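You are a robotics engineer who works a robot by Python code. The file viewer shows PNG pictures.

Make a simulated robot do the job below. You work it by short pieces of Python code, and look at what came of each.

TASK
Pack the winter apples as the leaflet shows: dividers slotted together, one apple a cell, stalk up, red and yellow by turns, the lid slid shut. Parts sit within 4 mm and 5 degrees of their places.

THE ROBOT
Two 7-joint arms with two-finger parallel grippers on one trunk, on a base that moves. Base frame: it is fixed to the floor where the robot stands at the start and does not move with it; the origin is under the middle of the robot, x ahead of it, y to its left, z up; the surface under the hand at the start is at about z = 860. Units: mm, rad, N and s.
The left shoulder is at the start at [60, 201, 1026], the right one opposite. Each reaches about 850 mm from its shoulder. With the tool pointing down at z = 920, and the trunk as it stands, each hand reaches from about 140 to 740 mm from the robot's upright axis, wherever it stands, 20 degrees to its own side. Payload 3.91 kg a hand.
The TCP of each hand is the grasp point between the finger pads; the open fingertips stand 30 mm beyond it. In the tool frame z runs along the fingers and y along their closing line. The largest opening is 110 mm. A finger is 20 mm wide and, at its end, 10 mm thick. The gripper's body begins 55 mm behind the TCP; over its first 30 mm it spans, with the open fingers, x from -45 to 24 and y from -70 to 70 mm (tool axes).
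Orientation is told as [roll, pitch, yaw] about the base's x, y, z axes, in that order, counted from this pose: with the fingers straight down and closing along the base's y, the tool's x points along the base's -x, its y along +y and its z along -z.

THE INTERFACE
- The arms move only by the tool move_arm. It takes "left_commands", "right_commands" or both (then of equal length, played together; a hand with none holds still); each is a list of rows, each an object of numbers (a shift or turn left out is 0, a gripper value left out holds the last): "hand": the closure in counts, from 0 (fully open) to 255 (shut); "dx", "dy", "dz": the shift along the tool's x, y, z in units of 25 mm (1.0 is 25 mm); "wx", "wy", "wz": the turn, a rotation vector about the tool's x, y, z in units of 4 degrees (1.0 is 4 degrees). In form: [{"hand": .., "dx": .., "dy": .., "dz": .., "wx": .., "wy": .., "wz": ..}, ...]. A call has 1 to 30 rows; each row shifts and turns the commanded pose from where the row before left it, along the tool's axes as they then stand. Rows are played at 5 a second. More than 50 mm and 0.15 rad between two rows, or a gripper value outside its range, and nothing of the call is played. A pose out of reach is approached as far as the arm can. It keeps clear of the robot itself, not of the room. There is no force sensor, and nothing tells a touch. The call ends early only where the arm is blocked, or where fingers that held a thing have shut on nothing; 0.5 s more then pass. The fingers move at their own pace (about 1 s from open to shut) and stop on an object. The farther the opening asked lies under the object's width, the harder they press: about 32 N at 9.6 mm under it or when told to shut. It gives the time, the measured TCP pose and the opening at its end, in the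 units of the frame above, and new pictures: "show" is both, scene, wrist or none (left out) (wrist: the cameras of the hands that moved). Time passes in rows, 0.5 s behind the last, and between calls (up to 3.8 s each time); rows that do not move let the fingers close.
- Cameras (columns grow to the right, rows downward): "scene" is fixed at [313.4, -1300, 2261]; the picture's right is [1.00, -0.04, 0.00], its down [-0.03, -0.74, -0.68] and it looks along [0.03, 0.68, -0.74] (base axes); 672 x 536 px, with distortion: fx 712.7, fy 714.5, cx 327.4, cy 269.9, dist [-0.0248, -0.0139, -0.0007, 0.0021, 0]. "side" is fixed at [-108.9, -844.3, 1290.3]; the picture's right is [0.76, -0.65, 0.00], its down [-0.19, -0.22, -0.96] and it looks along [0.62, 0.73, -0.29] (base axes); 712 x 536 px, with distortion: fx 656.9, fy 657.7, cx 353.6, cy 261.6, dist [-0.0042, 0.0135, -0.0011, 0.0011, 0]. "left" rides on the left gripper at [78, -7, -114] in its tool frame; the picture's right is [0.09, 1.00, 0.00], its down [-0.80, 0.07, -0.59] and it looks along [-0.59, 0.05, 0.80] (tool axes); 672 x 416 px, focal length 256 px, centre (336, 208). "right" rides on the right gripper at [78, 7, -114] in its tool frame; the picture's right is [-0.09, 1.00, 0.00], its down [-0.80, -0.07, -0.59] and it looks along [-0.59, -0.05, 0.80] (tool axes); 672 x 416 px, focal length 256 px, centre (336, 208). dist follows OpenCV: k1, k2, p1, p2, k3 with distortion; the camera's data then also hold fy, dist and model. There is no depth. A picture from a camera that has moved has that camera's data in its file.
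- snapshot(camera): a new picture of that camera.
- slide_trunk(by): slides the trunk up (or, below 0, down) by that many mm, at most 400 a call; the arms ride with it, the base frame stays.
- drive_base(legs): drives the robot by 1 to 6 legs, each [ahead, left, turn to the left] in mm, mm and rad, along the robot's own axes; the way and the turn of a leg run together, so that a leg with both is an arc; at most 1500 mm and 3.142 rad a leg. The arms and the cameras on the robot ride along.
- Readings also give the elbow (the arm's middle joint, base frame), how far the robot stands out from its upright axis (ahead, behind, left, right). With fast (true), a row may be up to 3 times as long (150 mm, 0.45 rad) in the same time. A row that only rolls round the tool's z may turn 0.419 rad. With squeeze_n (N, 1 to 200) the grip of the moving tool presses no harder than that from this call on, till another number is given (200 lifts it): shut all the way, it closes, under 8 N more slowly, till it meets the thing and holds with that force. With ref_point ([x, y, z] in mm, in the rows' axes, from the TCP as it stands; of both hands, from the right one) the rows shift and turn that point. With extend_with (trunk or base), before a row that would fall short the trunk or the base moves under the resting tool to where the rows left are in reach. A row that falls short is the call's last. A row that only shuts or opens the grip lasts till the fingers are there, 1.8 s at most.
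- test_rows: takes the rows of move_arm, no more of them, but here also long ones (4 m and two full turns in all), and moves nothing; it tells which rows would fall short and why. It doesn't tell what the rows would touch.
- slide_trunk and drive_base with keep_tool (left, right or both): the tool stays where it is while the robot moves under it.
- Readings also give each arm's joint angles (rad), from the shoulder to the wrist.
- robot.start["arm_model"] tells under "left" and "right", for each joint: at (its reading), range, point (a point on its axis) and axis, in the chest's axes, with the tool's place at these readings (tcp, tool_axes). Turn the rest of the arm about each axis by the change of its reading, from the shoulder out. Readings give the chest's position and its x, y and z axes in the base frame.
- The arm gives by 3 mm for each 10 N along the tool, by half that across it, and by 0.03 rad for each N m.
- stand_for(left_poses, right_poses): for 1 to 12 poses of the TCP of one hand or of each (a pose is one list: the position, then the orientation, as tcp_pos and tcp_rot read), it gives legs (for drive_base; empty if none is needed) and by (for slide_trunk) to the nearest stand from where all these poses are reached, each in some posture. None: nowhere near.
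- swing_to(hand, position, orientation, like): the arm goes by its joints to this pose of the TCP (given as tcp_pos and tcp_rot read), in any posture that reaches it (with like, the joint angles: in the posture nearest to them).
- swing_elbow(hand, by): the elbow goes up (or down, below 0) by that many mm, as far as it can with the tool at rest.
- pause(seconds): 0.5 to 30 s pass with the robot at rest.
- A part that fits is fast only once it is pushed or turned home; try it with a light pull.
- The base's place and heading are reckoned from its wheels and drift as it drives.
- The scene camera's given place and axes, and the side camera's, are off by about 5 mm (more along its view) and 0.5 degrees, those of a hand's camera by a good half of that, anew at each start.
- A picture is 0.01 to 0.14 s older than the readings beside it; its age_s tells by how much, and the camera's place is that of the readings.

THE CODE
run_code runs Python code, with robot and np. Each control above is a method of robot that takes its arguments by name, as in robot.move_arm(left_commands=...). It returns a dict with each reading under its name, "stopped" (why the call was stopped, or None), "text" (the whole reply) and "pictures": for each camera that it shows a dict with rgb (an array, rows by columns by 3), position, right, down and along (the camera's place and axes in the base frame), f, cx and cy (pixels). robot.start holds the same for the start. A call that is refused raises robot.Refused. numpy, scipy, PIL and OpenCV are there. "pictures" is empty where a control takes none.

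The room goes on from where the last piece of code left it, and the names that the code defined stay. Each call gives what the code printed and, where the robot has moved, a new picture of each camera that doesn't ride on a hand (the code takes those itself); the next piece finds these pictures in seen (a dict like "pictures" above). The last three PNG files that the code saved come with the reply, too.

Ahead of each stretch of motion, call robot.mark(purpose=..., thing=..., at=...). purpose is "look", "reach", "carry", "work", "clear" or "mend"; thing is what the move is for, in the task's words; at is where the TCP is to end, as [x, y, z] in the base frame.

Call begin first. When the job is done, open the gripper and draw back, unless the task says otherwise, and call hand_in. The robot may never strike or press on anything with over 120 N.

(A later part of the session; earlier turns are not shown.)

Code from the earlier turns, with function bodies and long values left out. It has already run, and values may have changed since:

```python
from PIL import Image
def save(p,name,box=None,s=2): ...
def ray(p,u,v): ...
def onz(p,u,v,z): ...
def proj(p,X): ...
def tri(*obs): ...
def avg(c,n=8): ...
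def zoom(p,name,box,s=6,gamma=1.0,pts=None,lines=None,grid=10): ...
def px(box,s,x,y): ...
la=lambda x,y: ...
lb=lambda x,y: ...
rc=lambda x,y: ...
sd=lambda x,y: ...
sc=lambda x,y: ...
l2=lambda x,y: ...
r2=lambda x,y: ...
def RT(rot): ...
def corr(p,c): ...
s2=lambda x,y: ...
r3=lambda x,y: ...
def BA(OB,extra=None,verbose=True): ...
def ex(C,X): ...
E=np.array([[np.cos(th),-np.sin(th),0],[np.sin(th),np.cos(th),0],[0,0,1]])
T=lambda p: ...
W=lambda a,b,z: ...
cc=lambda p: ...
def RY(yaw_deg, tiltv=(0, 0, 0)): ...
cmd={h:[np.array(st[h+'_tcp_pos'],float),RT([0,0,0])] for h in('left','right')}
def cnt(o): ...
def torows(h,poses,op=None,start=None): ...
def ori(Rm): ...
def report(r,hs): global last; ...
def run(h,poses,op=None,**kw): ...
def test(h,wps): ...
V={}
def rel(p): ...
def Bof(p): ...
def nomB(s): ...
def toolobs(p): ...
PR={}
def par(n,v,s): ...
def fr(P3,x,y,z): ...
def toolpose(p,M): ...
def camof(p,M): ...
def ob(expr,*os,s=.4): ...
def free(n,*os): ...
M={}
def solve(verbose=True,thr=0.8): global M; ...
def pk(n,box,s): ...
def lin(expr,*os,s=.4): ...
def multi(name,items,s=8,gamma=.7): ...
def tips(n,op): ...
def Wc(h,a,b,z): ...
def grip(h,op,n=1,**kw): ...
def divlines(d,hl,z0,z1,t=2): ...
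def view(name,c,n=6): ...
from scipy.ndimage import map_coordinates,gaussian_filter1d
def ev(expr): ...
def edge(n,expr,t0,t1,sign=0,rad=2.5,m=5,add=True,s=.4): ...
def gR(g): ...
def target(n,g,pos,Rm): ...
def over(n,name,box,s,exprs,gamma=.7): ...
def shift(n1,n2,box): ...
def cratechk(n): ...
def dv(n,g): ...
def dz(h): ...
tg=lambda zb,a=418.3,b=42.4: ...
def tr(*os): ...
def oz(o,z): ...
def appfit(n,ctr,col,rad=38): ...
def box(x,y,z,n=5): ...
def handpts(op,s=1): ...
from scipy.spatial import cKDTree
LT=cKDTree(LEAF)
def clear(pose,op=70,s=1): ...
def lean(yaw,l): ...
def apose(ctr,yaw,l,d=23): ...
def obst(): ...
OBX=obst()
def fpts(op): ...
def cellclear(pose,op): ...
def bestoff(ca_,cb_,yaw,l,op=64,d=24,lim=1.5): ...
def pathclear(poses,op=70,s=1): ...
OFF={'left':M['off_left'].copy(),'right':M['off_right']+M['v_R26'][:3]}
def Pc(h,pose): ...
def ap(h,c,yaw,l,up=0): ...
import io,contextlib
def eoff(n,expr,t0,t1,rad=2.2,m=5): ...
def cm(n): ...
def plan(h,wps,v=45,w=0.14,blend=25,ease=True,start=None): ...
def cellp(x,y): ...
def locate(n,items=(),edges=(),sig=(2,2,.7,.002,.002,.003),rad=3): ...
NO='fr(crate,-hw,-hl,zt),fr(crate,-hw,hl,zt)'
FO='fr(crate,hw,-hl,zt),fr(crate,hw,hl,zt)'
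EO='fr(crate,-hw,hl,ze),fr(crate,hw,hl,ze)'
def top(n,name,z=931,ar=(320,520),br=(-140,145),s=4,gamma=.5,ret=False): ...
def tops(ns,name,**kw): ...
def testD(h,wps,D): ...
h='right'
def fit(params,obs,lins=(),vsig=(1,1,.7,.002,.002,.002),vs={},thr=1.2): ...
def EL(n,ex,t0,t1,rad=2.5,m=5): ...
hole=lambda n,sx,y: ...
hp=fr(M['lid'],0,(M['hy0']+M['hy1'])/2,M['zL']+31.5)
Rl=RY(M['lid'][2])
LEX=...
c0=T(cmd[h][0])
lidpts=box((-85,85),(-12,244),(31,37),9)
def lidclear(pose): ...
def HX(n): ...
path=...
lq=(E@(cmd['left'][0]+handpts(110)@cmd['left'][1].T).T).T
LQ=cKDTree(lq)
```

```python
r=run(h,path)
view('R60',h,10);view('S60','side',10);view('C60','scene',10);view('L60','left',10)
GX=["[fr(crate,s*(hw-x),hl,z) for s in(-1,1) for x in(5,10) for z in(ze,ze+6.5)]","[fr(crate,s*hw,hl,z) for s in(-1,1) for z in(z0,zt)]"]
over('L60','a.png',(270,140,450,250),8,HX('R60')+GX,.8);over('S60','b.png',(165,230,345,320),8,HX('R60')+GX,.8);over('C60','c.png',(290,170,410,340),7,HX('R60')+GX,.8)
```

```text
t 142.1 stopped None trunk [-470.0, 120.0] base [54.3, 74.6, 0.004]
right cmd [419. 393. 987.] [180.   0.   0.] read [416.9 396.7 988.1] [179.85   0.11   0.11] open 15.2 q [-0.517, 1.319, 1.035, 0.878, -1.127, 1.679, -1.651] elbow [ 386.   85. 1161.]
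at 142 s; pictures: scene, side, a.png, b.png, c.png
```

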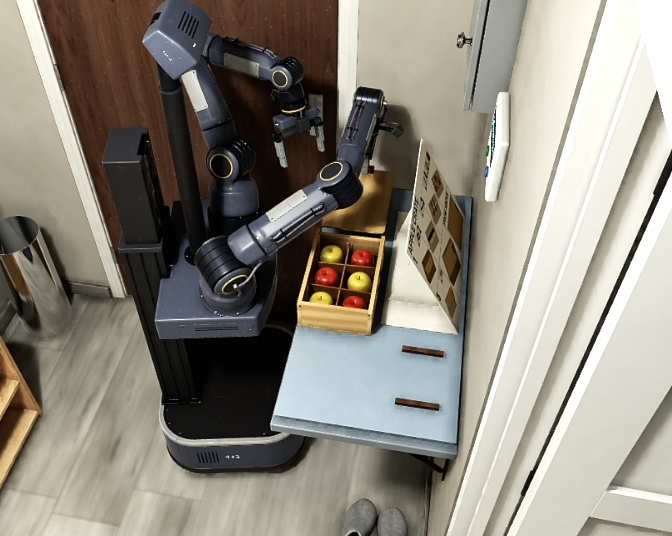

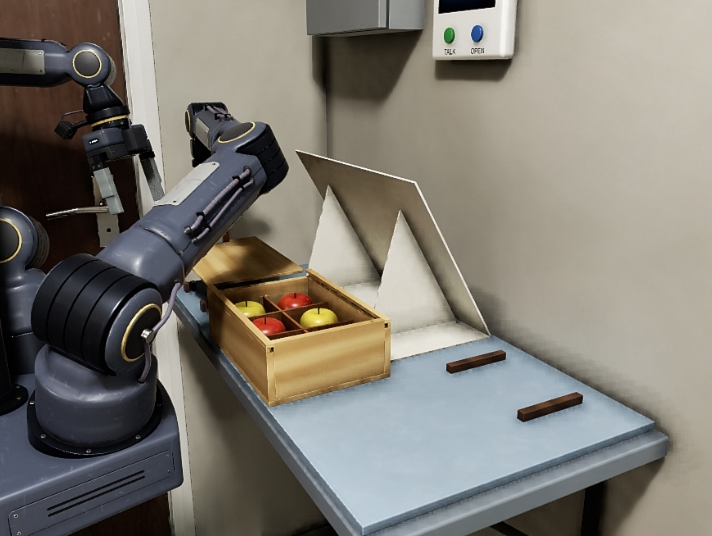

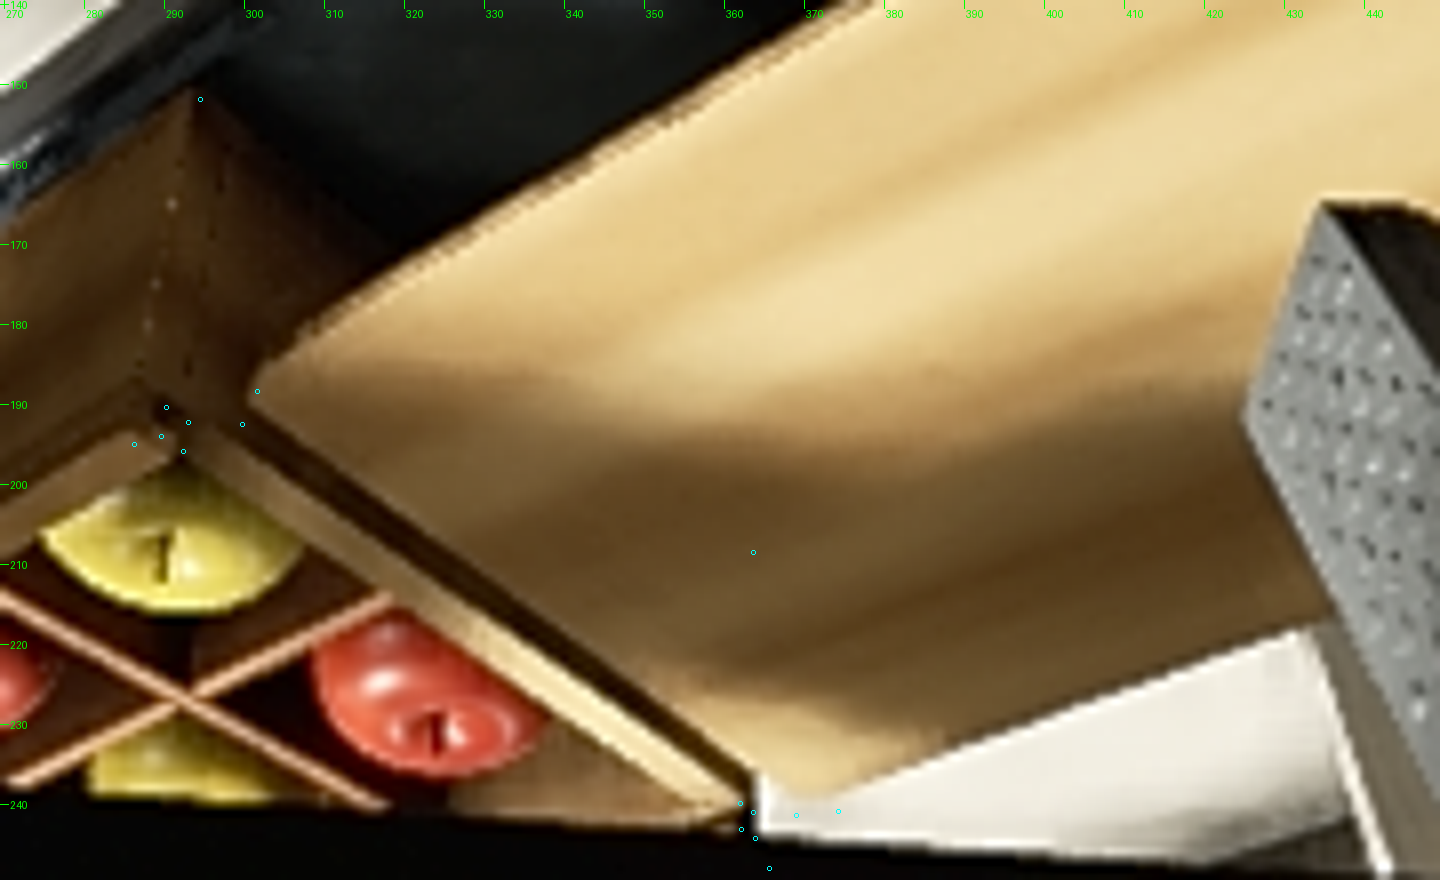

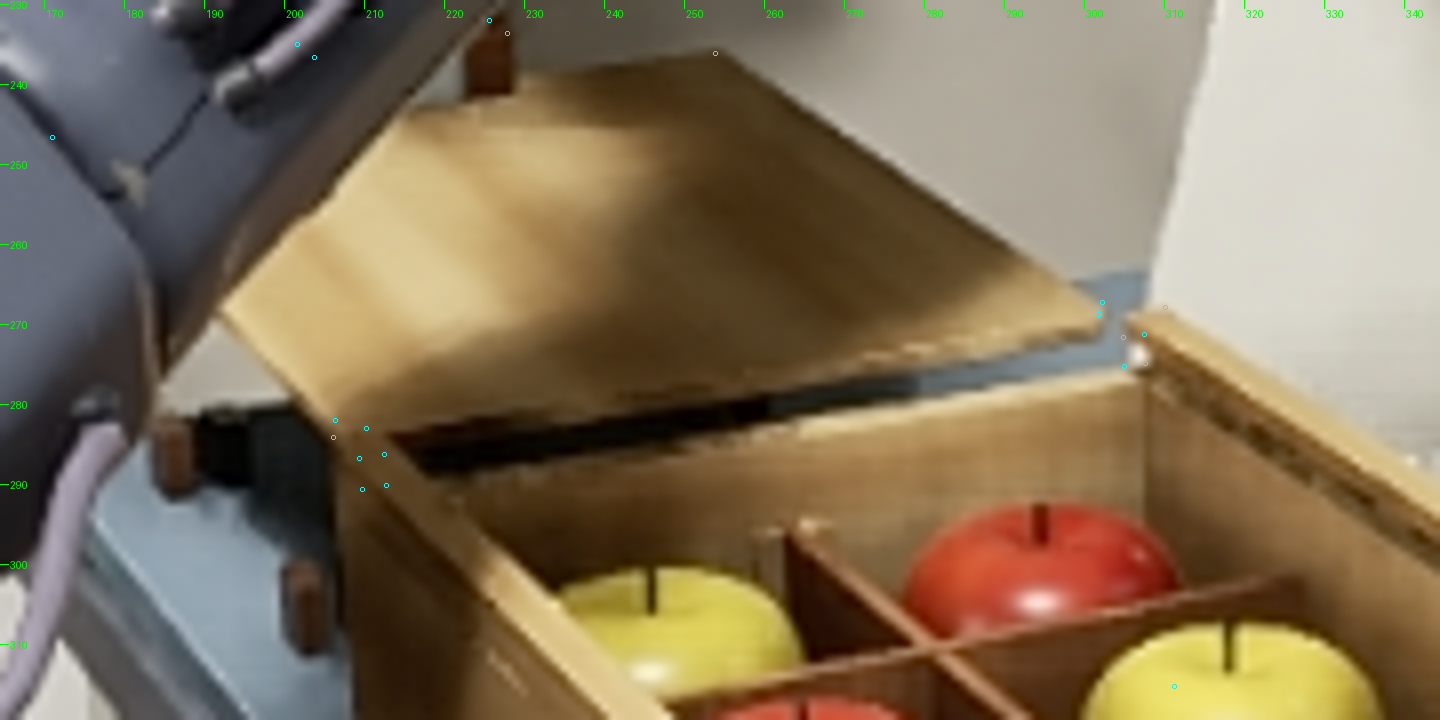

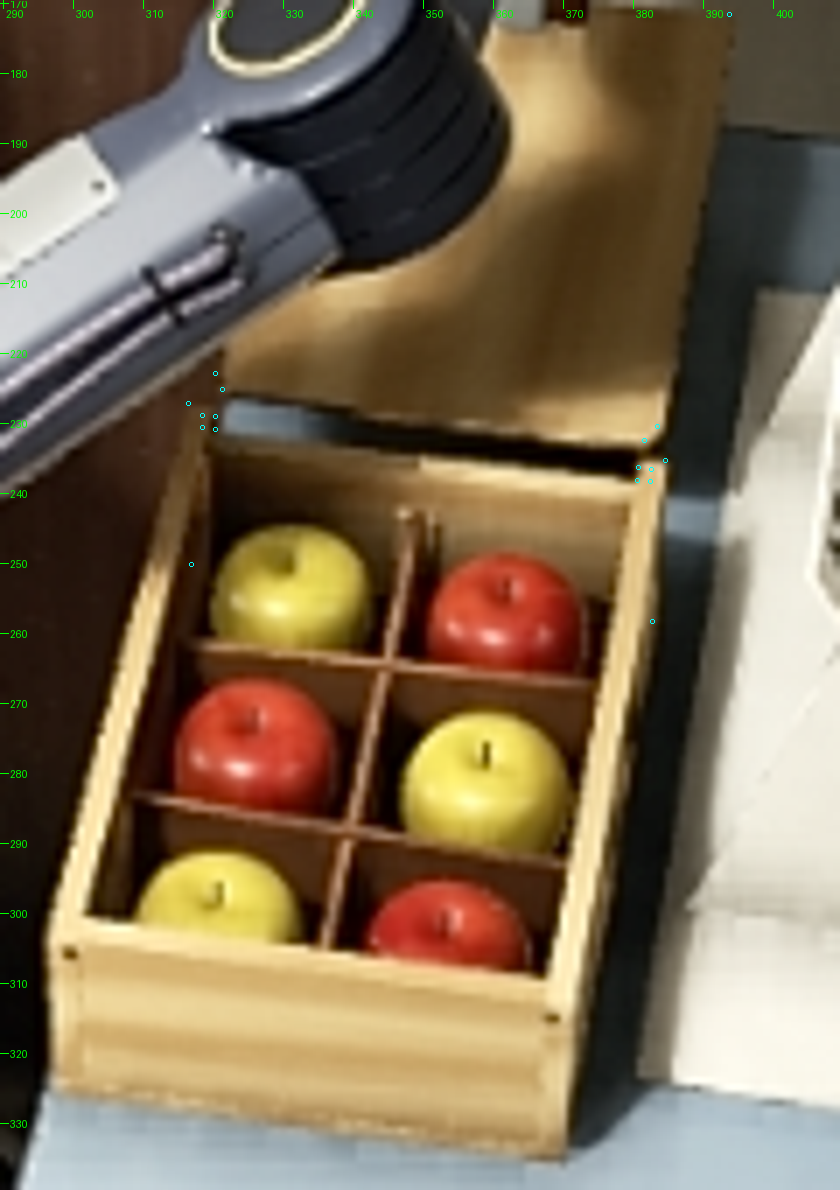

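```python
ims=[top('C60',None,z=931,s=3.4,gamma=.8,ret=True),top('C60',None,z=940.5,s=3.4,gamma=.8,ret=True)]
im=Image.new('RGB',(2*ims[0].width,ims[0].height));[im.paste(i,(k*i.width,0)) for k,i in enumerate(ims)];im.save('a.png')
over('R60','b.png',(520,190,672,330),9,HX('R60')+GX,.8)
zoom(V['L60'],'c.png',(200,0,672,260),3.2,.7)
c60=pk('C60',(290,170),7)
def incr(p): 
    d=np.array(p[:2])-M['crate'][:2];t_=np.radians(M['crate'][2]);return np.array([d[0]*np.cos(t_)+d[1]*np.sin(t_),-d[0]*np.sin(t_)+d[1]*np.cos(t_)]).round(1)
for q in((190,645),(388,664),(588,686),(137,797),(349,828),(562,862)): print(incr(oz(c60(*q),931)))
```

```text
[-72.9  36.2]
[ 0.7 39.2]
[74.7 40.7]
[-78.2 -41.1]
[ -0.7 -42.7]
[ 76.4 -45.7]
at 142 s; pictures: a.png, b.png, c.png
```

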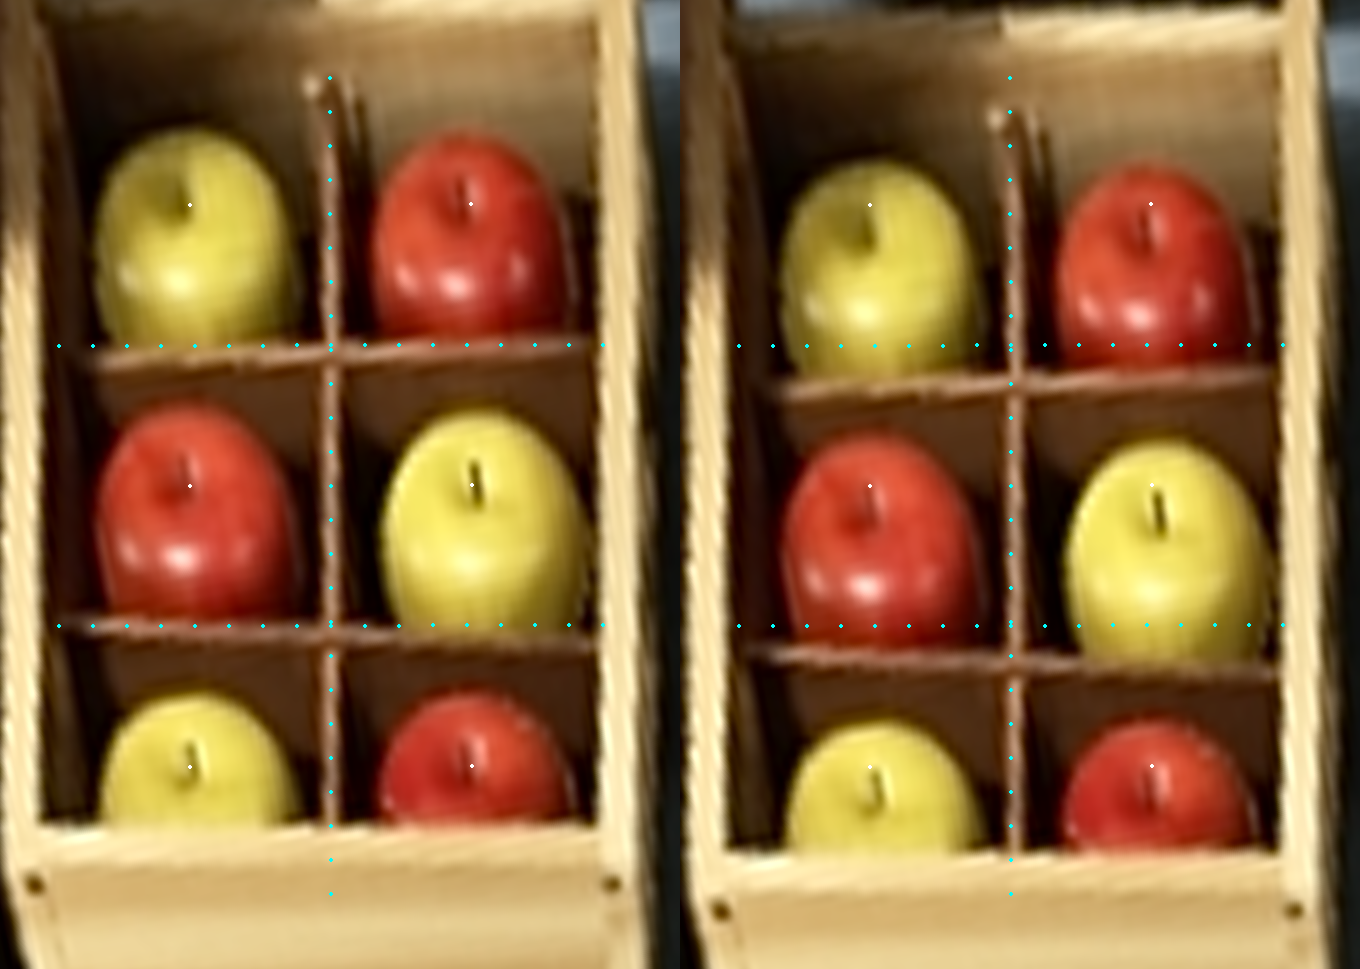

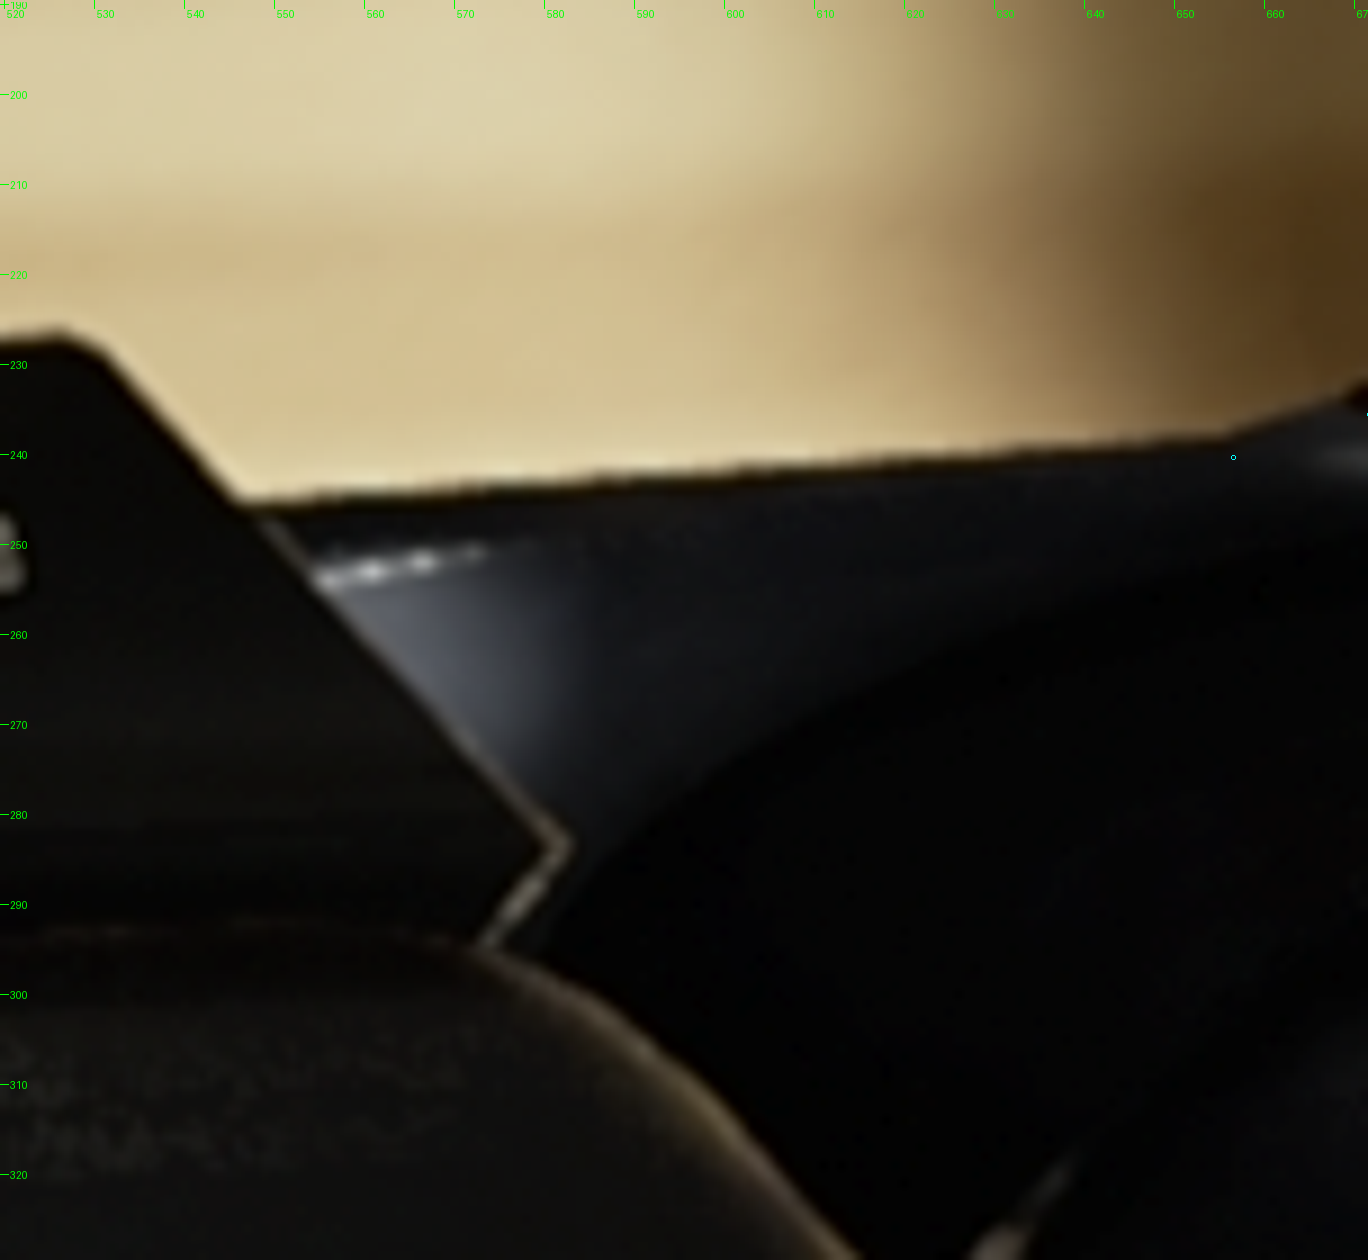

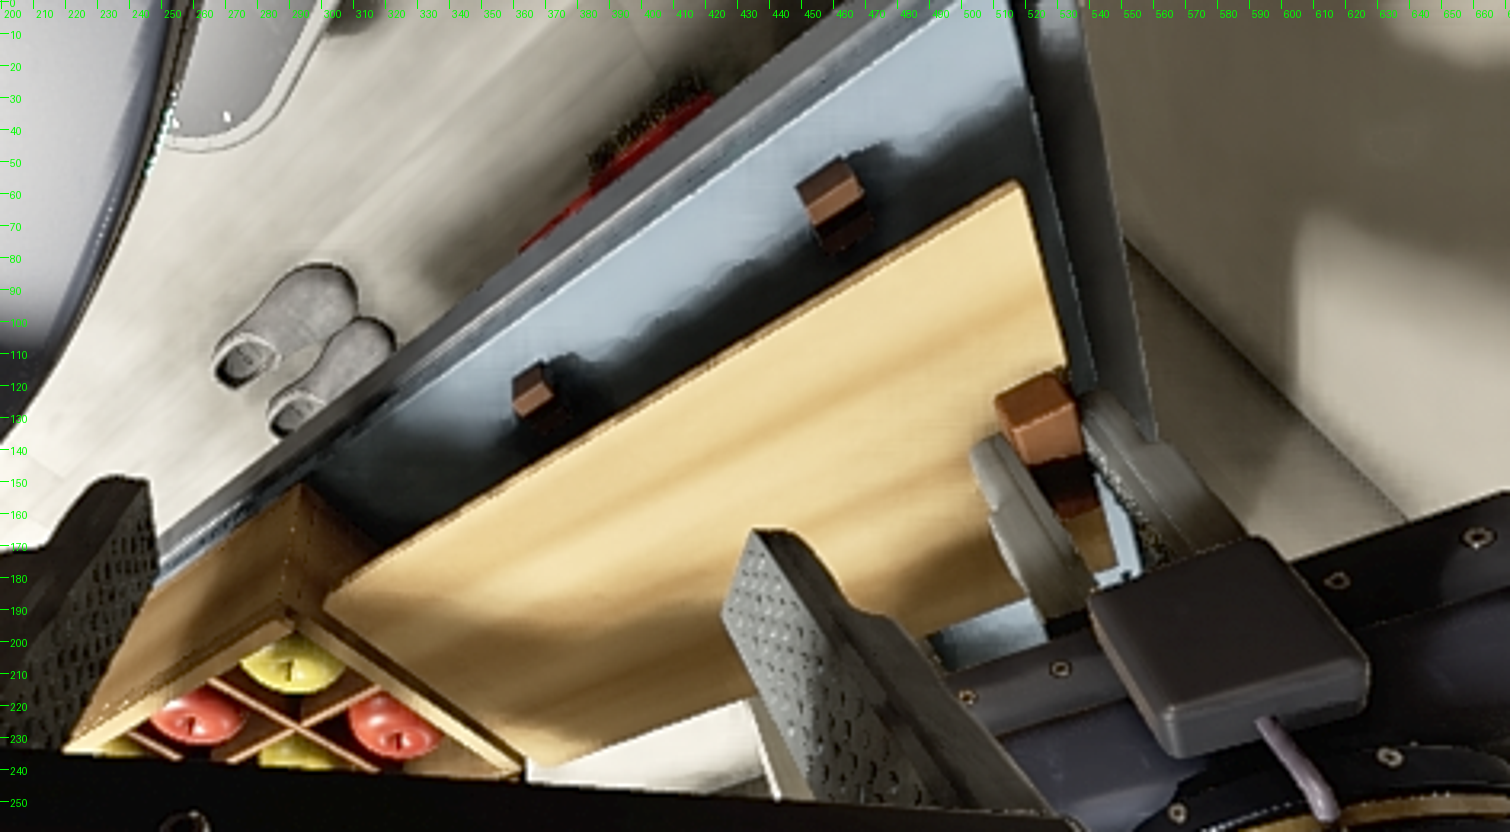

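```python
cam0={k:M[k].copy() for k in('cam_side','cam_scene')}
def lidfit(k,pts=(),first=True,lead=True):
    Rn,Ln,Sn,Cn='R'+k,'L'+k,'S'+k,'C'+k
    H=lambda s:"hd('%s',gL,%s)"%(Rn,s);HL=lambda a,b:H(a)+','+H(b)
    prm={'crate':([417.3,2.2,.08],[.7,.7,.15]),'gL':([1.5,-12.3,31.5,0,0,0],[1,.5,1,1,.7,.5]),'cam_side':(cam0['cam_side'],[.01]*3+[.0007]*2+[.0002]),'cam_scene':(cam0['cam_scene'],[.01]*3+[.0007]*2+[.0002]),'LT_':(4.7,.5),'ze':(947.8,.5)}
    vs={Rn:(3,3,2,.004,.004,.004),Ln:(2,2,1.5,.004,.004,.004)}
    if pts:
        with contextlib.redirect_stdout(io.StringIO()): fit(prm,list(pts),vs=vs)
    for it in range(2):
        rad=2 if it==0 else 1.3
        ln=[]
        for n,ex,t0,t1 in [(Ln,EO,.45,.85),(Ln,'fr(crate,-hw,hl-t,ze),fr(crate,hw,hl-t,ze)',.45,.85),(Ln,NO,.45,.7),(Ln,'fr(crate,-hw+lip,-hl,zt),fr(crate,-hw+lip,hl,zt)',.45,.8),(Ln,'fr(crate,hw,hl,z0),fr(crate,hw,hl,zt)',.83,.88),
            (Ln,HL('-LW,LL,0','LW,LL,0'),.08,.85),(Ln,HL('LW,0,0','LW,LL,0'),.62,.92),(Ln,HL('-LW,0,LT_','-LW,LL,LT_'),.05,.8),(Ln,HL('-LW,0,0','-LW,LL,0'),.05,.5),(Ln,HL('-LW,0,0','LW,0,0'),.04,.3),
            (Sn,EO,.55,.9),(Sn,EO,.2,.45),(Sn,FO,.4,.9),(Sn,'fr(crate,-hw,hl,z0),fr(crate,-hw,hl,zt)',.1,.3),(Sn,'fr(crate,hw,-hl,z0),fr(crate,hw,-hl,zt)',.55,.9),(Sn,HL('LW,0,0','LW,LL,0'),.1,.8),(Sn,HL('-LW,LL,LT_','LW,LL,LT_'),.15,.9),(Sn,HL('-LW,0,0','LW,0,0'),.78,.95),(Sn,HL('-LW,0,LT_','-LW,LL,LT_'),.68,.76),
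            (Cn,EO,.5,.85),(Cn,FO,.3,.9),(Cn,NO,.1,.8),(Cn,HL('LW,0,0','LW,LL,0'),.35,.9),(Cn,HL('-LW,LL,LT_','LW,LL,LT_'),.45,.9),
            (Rn,HL('-LW,0,0','-LW,LL,0'),.68,.93),(Rn,HL('-LW,0,0','LW,0,0'),.62,.95)]:
            if not lead and 'LL,' in ex.split('),hd')[0]: continue
            ln+=EL(n,ex,t0,t1,rad)
        if it==0:
            with contextlib.redirect_stdout(io.StringIO()): fit(prm,list(pts),ln,vs=vs)
        else: fit(prm,list(pts),ln,vs=vs,thr=.8)
    for s in('-LW,LL,LT_/2','LW,LL,LT_/2','-LW,0,LT_/2','LW,0,LT_/2'):
        q=T(ev(H(s)));print(s,incr(q),round(q[2]-M['ze'],2))
la8=pk('L60',(270,140),8);lc=pk('L60',(200,0),3.2);sb8=pk('S60',(165,230),8);rb=pk('R60',(520,190),9)
pts=[('fr(crate,-hw,hl,z0)',la8(194,86)),('fr(crate,-hw,hl,zt)',la8(132,424)),("hd('R60',gL,-LW+cx_,LL,0)",la8(249,402)),("hd('R60',gL,LW-cx_,LL,0)",la8(798,797)),("hd('R60',gL,-LW,0,0)",lc(1023,189)),("hd('R60',gL,LW,0,0)",sb8(719,50)),("hd('R60',gL,LW-cx_,LL,LT_)",sb8(1100,335)),("hd('R60',gL,-LW,LL-cy_,0)",rb(1229,434)),('fr(crate,hw,hl,zt)',sb8(1163,309))]
for e,(x,y) in zip(('scr[3]','scr[2]','-scr[2]','-scr[3]'),[(967,697),(1061,668),(1338,580),(1478,537)]): pts.append(("tl('R60',-scr[0],%s,scr[1])"%e,lc(x,y)))
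lidfit('60',pts)
```

```text
crate [417.26   1.92   0.18] +- [0.47 0.55 0.09]
gL [  0.85 -12.05  31.91   0.38  -0.39  -0.07] +- [0.35 0.12 0.49 0.12 0.23 0.07]
cam_side [-4.15 -1.31 -7.36  0.    0.    0.  ] +- [0.01 0.01 0.01 0.   0.   0.  ]
cam_scene [  0.33   2.86 -11.31   0.01   0.     0.  ] +- [0.01 0.01 0.01 0.   0.   0.  ]
LT_ [4.2] +- [0.32]
ze [947.98] +- [0.29]
v_L60 [ 0.93  0.55  3.18 -0.19  0.16  0.15] +- [0.73 0.84 0.66 0.13 0.15 0.11]
v_R60 [-0.47  0.41  1.86  0.15 -0.05 -0.15] +- [0.73 0.65 0.61 0.13 0.2  0.13]
  res ('fr(crate,-hw,hl,zt)', 'L60') [-0.8  0.3]
  res ("hd('R60',gL,-LW,0,0)", 'L60') [-0.5 -0.9]
  res ('fr(crate,-hw+lip,-hl,zt),fr(crate,-hw+lip,hl,zt)', 'L60') [ 0.2  0.3  0.4  0.1 -0.8]
-LW,LL,LT_/2 [-82.7 148.3] 5.05
LW,LL,LT_/2 [ 87.2 147.5] 4.04
-LW,0,LT_/2 [-81.6 404. ] 7.41
LW,0,LT_/2 [ 88.4 403.3] 6.39
at 142 s; pictures: none, as the robot has not moved
```

```python
def lt(n,ytip,dx=0,dz_=0): return target(n,M['gL'],fr(M['crate'],dx,ytip+M['LL'],M['ze']+3.3+M['LT_']/2+dz_),RY(180+M['crate'][2]))
t_=lt('R60',136.5);print(T(t_[0]),ori(t_[1]))
r=run(h,plan(h,[t_],v=8))
def views(k):
    for c,n in(('right','R'),('side','S'),('scene','C'),('left','L')): view(n+k,c,10)
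views('61')
M['v_R61']=M['v_R60'].copy();M['v_L61']=M['v_L60'].copy()
lidfit('61')
over('L61','a.png',(270,140,450,250),8,HX('R61')+GX,.7);over('S61','b.png',(195,250,335,310),10,HX('R61')+GX,.8)
```

```text
[415.48129632 381.91946099 983.50385771] [-179.74   -0.53   -0.34]
t 143.4 stopped None trunk [-470.0, 120.0] base [54.3, 74.6, 0.004]
right cmd [415.5 381.9 983.5] [-179.74   -0.53   -0.34] read [413.5 384.4 984.9] [-179.63   -0.34   -0.23] open 15.2 q [-0.483, 1.295, 1.033, 0.96, -1.121, 1.663, -1.625] elbow [ 398.   75. 1165.]
crate [417.14   1.79   0.19] +- [0.48 0.58 0.1 ]
gL [  0.95 -12.02  30.82   0.68  -0.27   0.02] +- [0.85 0.21 0.77 0.22 0.27 0.16]
cam_side [-4.15 -1.31 -7.36  0.    0.    0.  ] +- [0.01 0.01 0.01 0.   0.   0.  ]
cam_scene [  0.33   2.86 -11.31   0.01   0.     0.  ] +- [0.01 0.01 0.01 0.   0.   0.  ]
LT_ [4.34] +- [0.32]
ze [948.1] +- [0.32]
v_L61 [ 1.88 -0.03  2.22 -0.1   0.1   0.07] +- [0.83 0.94 0.81 0.17 0.16 0.13]
v_R61 [-0.01 -0.84  0.6   0.26 -0.02  0.12] +- [1.07 0.73 0.86 0.22 0.22 0.18]
-LW,LL,LT_/2 [-83.6 135.2] 1.01
LW,LL,LT_/2 [ 86.4 135.7] 1.29
-LW,0,LT_/2 [-84.3 390.9] 2.84
LW,0,LT_/2 [ 85.7 391.4] 3.12
at 143 s; pictures: scene, side, a.png, b.png
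```

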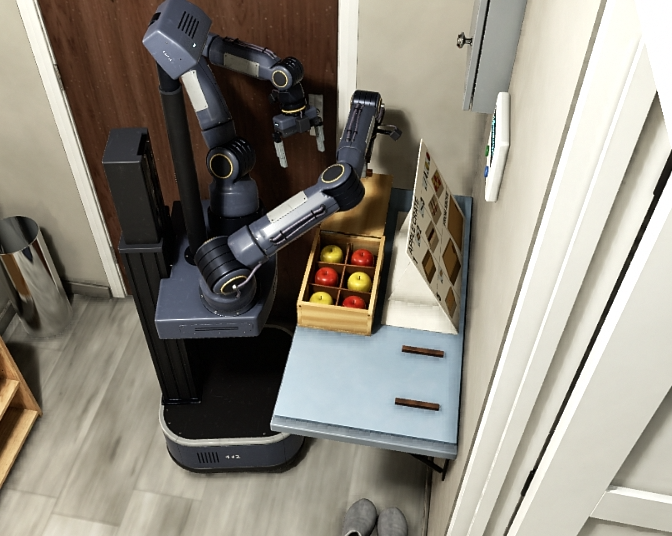

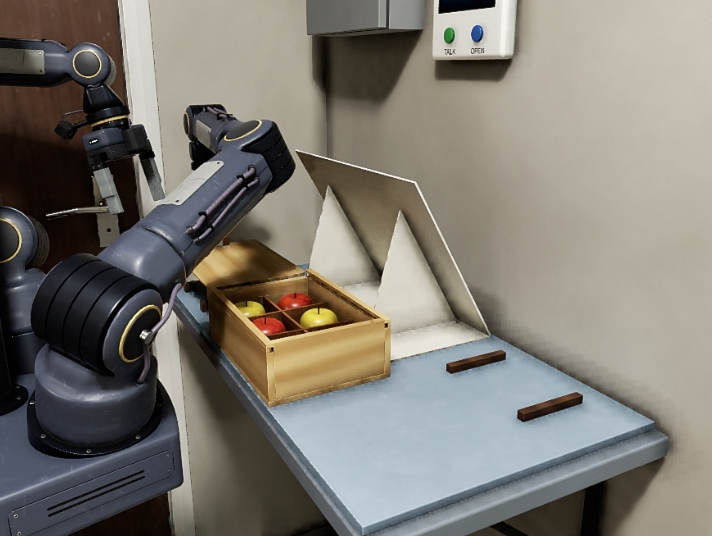

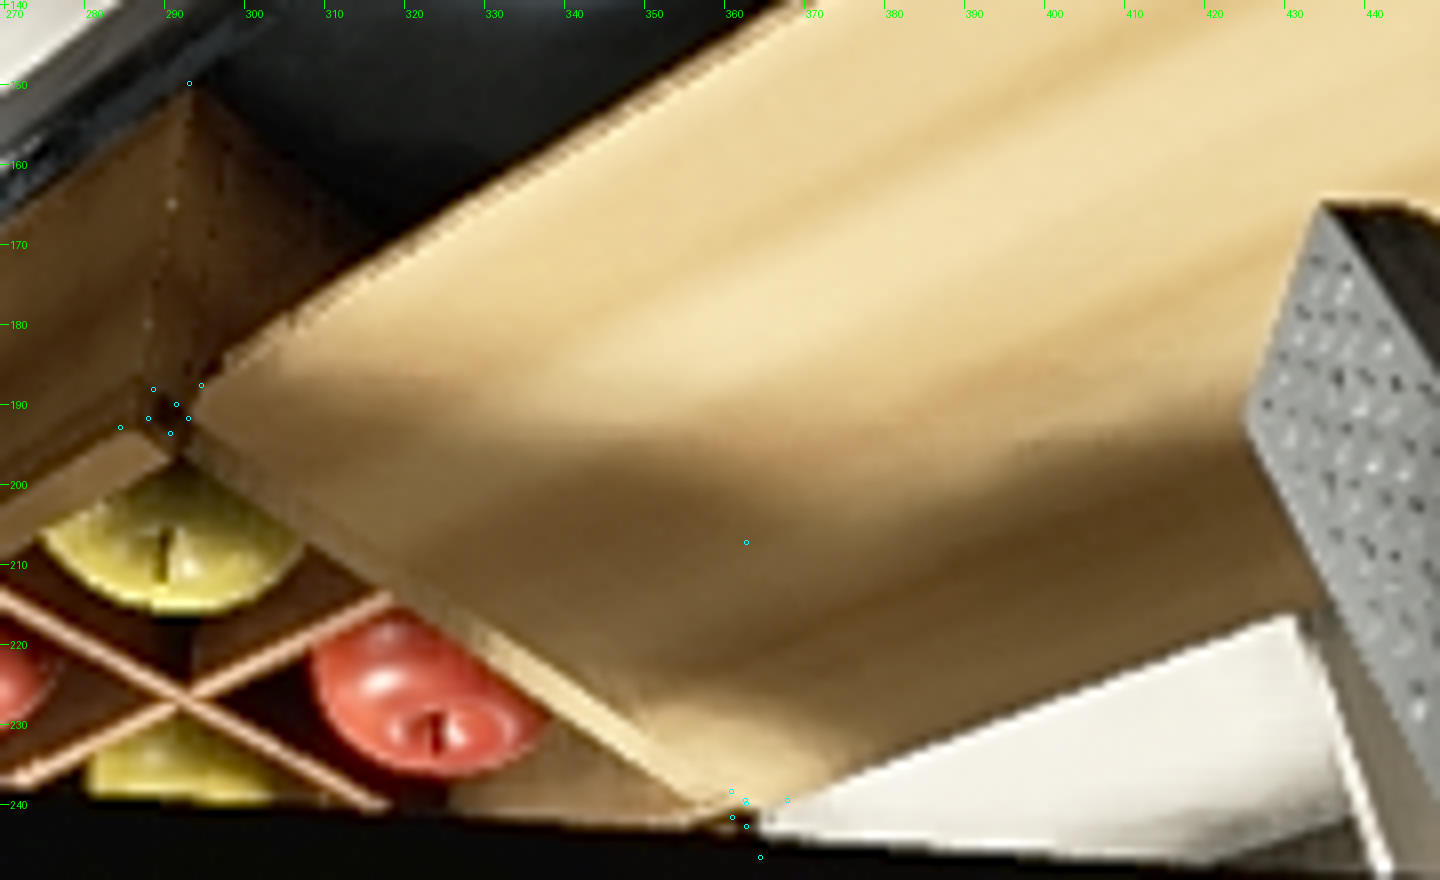

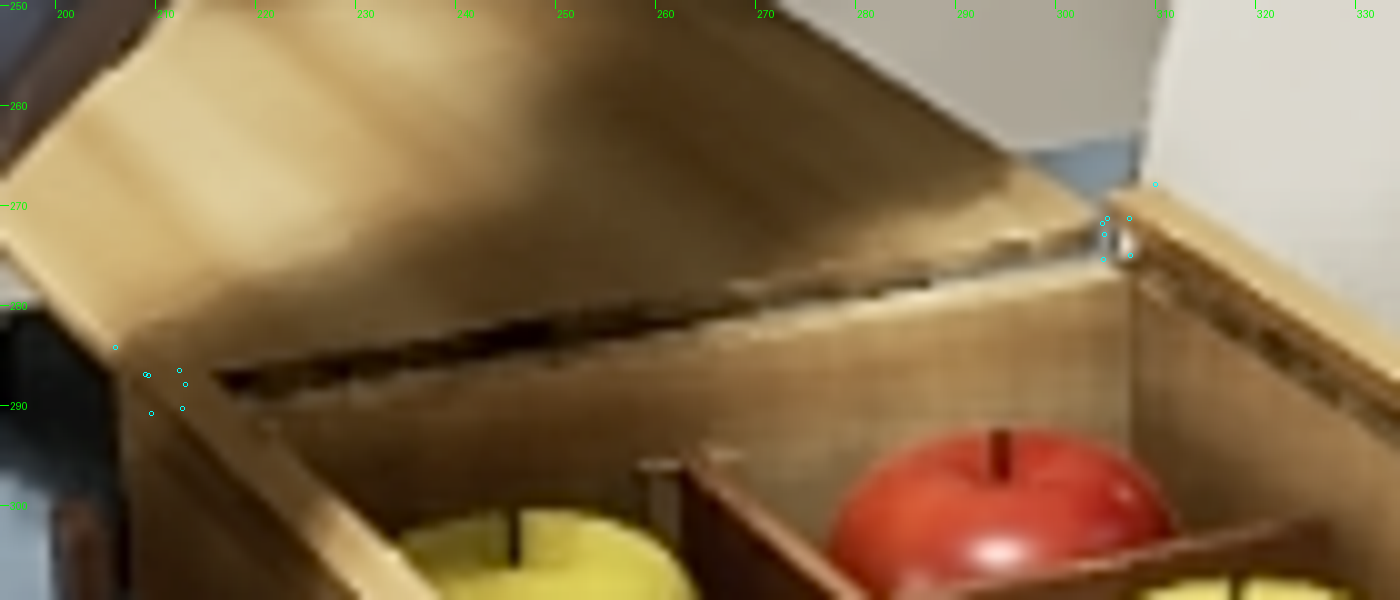

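```python
def prof(n,ex,t0,t1,o=np.arange(-8,6.01,.5)):
    c=camof(V[n],M);A,B=ev(ex);q=proj(c,[A+(B-A)*t for t in np.linspace(t0,t1,40)]);d=q[-1]-q[0];d/=np.linalg.norm(d);nn=np.array([-d[1],d[0]])
    Pq=q[None]+o[:,None,None]*nn;g=V[n]['rgb'].astype(float)
    return map_coordinates(g[...,0],[Pq[...,1],Pq[...,0]],order=3).mean(1).round().astype(int),q.mean(0),nn,c
np.set_printoptions(linewidth=220)
print('     ',(np.arange(-8,6.01,.5)*10).astype(int))
for t0,t1 in((.12,.25),(.3,.45),(.8,.93)):
    for n in('S56','S60','S61'):
        p_,q0,nn,c=prof(n,EO,t0,t1);print(n,t0,p_)
    x=(t0+t1-1)*M['hw'];b_=fr(M['crate'],x,M['hl'],M['ze']);print('px per mm y,z',((proj(c,[b_+W(0,1,0),b_+[0,0,1]])-proj(c,b_))@nn).round(3))
for t0,t1 in((.55,.75),):
    for n in('L56','L60','L61','C56','C60','C61'):
        if n[0]=='L': M['v_'+n]=M['v_L60']
        p_,q0,nn,c=prof(n,EO,t0,t1);print(n,t0,p_)
        if n[1:]=='61':
            x=(t0+t1-1)*M['hw'];b_=fr(M['crate'],x,M['hl'],M['ze']);print('px per mm y,z',((proj(c,[b_+W(0,1,0),b_+[0,0,1]])-proj(c,b_))@nn).round(3))
```

```text
[-80 -75 -70 -65 -60 -55 -50 -45 -40 -35 -30 -25 -20 -15 -10  -5   0   5  10  15  20  25  30  35  40  45  50  55  60]
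S56 0.12 [ 72  70  68  67  66  65  64  63  62  60  66  82  96  99 100 116 152 194 220 224 212 194 182 180 180 179 177 175 173]
S60 0.12 [68 68 57 39 25 21 21 18 11  6  3  3  4  3  4 12 28 45 55 59 59 59 59 58 56 54 53 52 52]
S61 0.12 [82 79 76 74 73 71 69 69 67 59 44 29 22 21 22 26 37 53 65 67 64 61 59 57 55 54 53 52 51]
px per mm y,z [-0.204 -0.583]
S56 0.3 [ 98  95  93  92  91  91  90  88  87  85  85  86  88  89  96 122 162 197 217 224 219 202 188 184 185 184 180 177 173]
S60 0.3 [58 60 59 54 49 49 49 40 25 12  5  4  5  4  5 13 29 45 56 64 77 88 90 86 84 83 81 78 75]
S61 0.3 [58 58 58 58 57 57 57 58 58 49 33 21 16 14 13 18 33 49 58 64 70 76 77 74 72 70 68 66 62]
px per mm y,z [-0.201 -0.575]
S56 0.8 [113 113 113 113 114 115 114 114 114 115 116 117 118 118 121 139 171 200 215 216 203 181 163 157 156 154 151 147 143]
S60 0.8 [185 191 193 186 167 145 129 117 110 111 115 114 111 108 111 130 163 194 209 210 198 179 161 154 153 152 148 144 141]
S61 0.8 [142 155 167 177 182 186 190 199 201 179 146 124 116 111 114 135 170 197 209 209 198 178 161 154 153 151 148 144 140]
px per mm y,z [-0.194 -0.554]
L56 0.55 [ 81  79  78  77  78  80  83  86  89  92  95  97  93  86 103 165 235 261 256 252 253 253 259 255 208 136  91  88 102]
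L60 0.55 [ 92  94  96  97  98 100 103  94  66  38  26  26  23  21  39  98 183 245 256 246 241 242 248 255 230 163 101  81  90]
L61 0.55 [ 84  84  86  88  91  92  94  95  97 100 103 106 108 108 104 100 121 174 224 237 230 227 233 235 205 144  94  81  91]
px per mm y,z [-0.445  0.425]
C56 0.55 [117 121 122 124 126 129 131 133 135 137 139 141 142 145 155 178 205 226 237 242 235 211 184 170 165 160 154 151 151]
C60 0.55 [ 97  97 100 110 118 108  77  40  15   6   6   5   4  12  45 108 180 226 239 236 229 210 187 173 167 161 155 152 153]
C61 0.55 [ 71  74  77  81  85  88  90  90  89  93 108 122 115  85  66  90 141 179 191 193 195 189 173 161 154 148 142 140 140]
px per mm y,z [-0.266 -0.271]
at 143 s; pictures: none, as the robot has not moved
```

```python
M['crate']=np.array([417.3,2.0,.15])
dirn=fr(M['crate'],0,-1,0)-fr(M['crate'],0,0,0)
p0=cmd[h][0]+[0,0,.8];Rp=cmd[h][1].copy()
robot.mark(purpose='work',thing='lid',at=(p0+dirn*259).tolist())
r=run(h,plan(h,[(p0+dirn*1,Rp),(p0+dirn*13,Rp)],v=4,blend=0))
views('62');M['v_L62']=M['v_L60'].copy();M['v_R62']=M['v_R61'].copy()
print(cm('S61'),cm('S62'),cm('C61'),cm('C62'),shift('S61','S62',(262,335,395,405)),shift('C61','C62',(295,260,380,340)),shift('R61','R62',(600,225,672,245)))
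over('L62','a.png',(270,140,450,250),8,GX,.7);over('S62','b.png',(195,250,335,310),10,GX,.8)
```

```text
t 144.9 stopped None trunk [-470.0, 120.0] base [54.3, 74.6, 0.004]
right cmd [415.5 368.9 984.3] [-179.74   -0.53   -0.34] read [414.8 371.4 986.9] [-179.69   -0.4    -0.17] open 15.2 q [-0.447, 1.269, 1.037, 1.025, -1.112, 1.651, -1.606] elbow [ 406.   60. 1168.]
[-0.15  0.1  -1.   -0.4  -0.2 ] [-0.6   0.4  -1.25 -0.8  -0.2 ] [ 0.1   0.3  -0.2  -0.29] [0.1  0.2  0.7  0.81] [0.7  0.37] [-0.08  0.39] [-2.46  0.5 ]
at 145 s; pictures: scene, side, a.png, b.png
```

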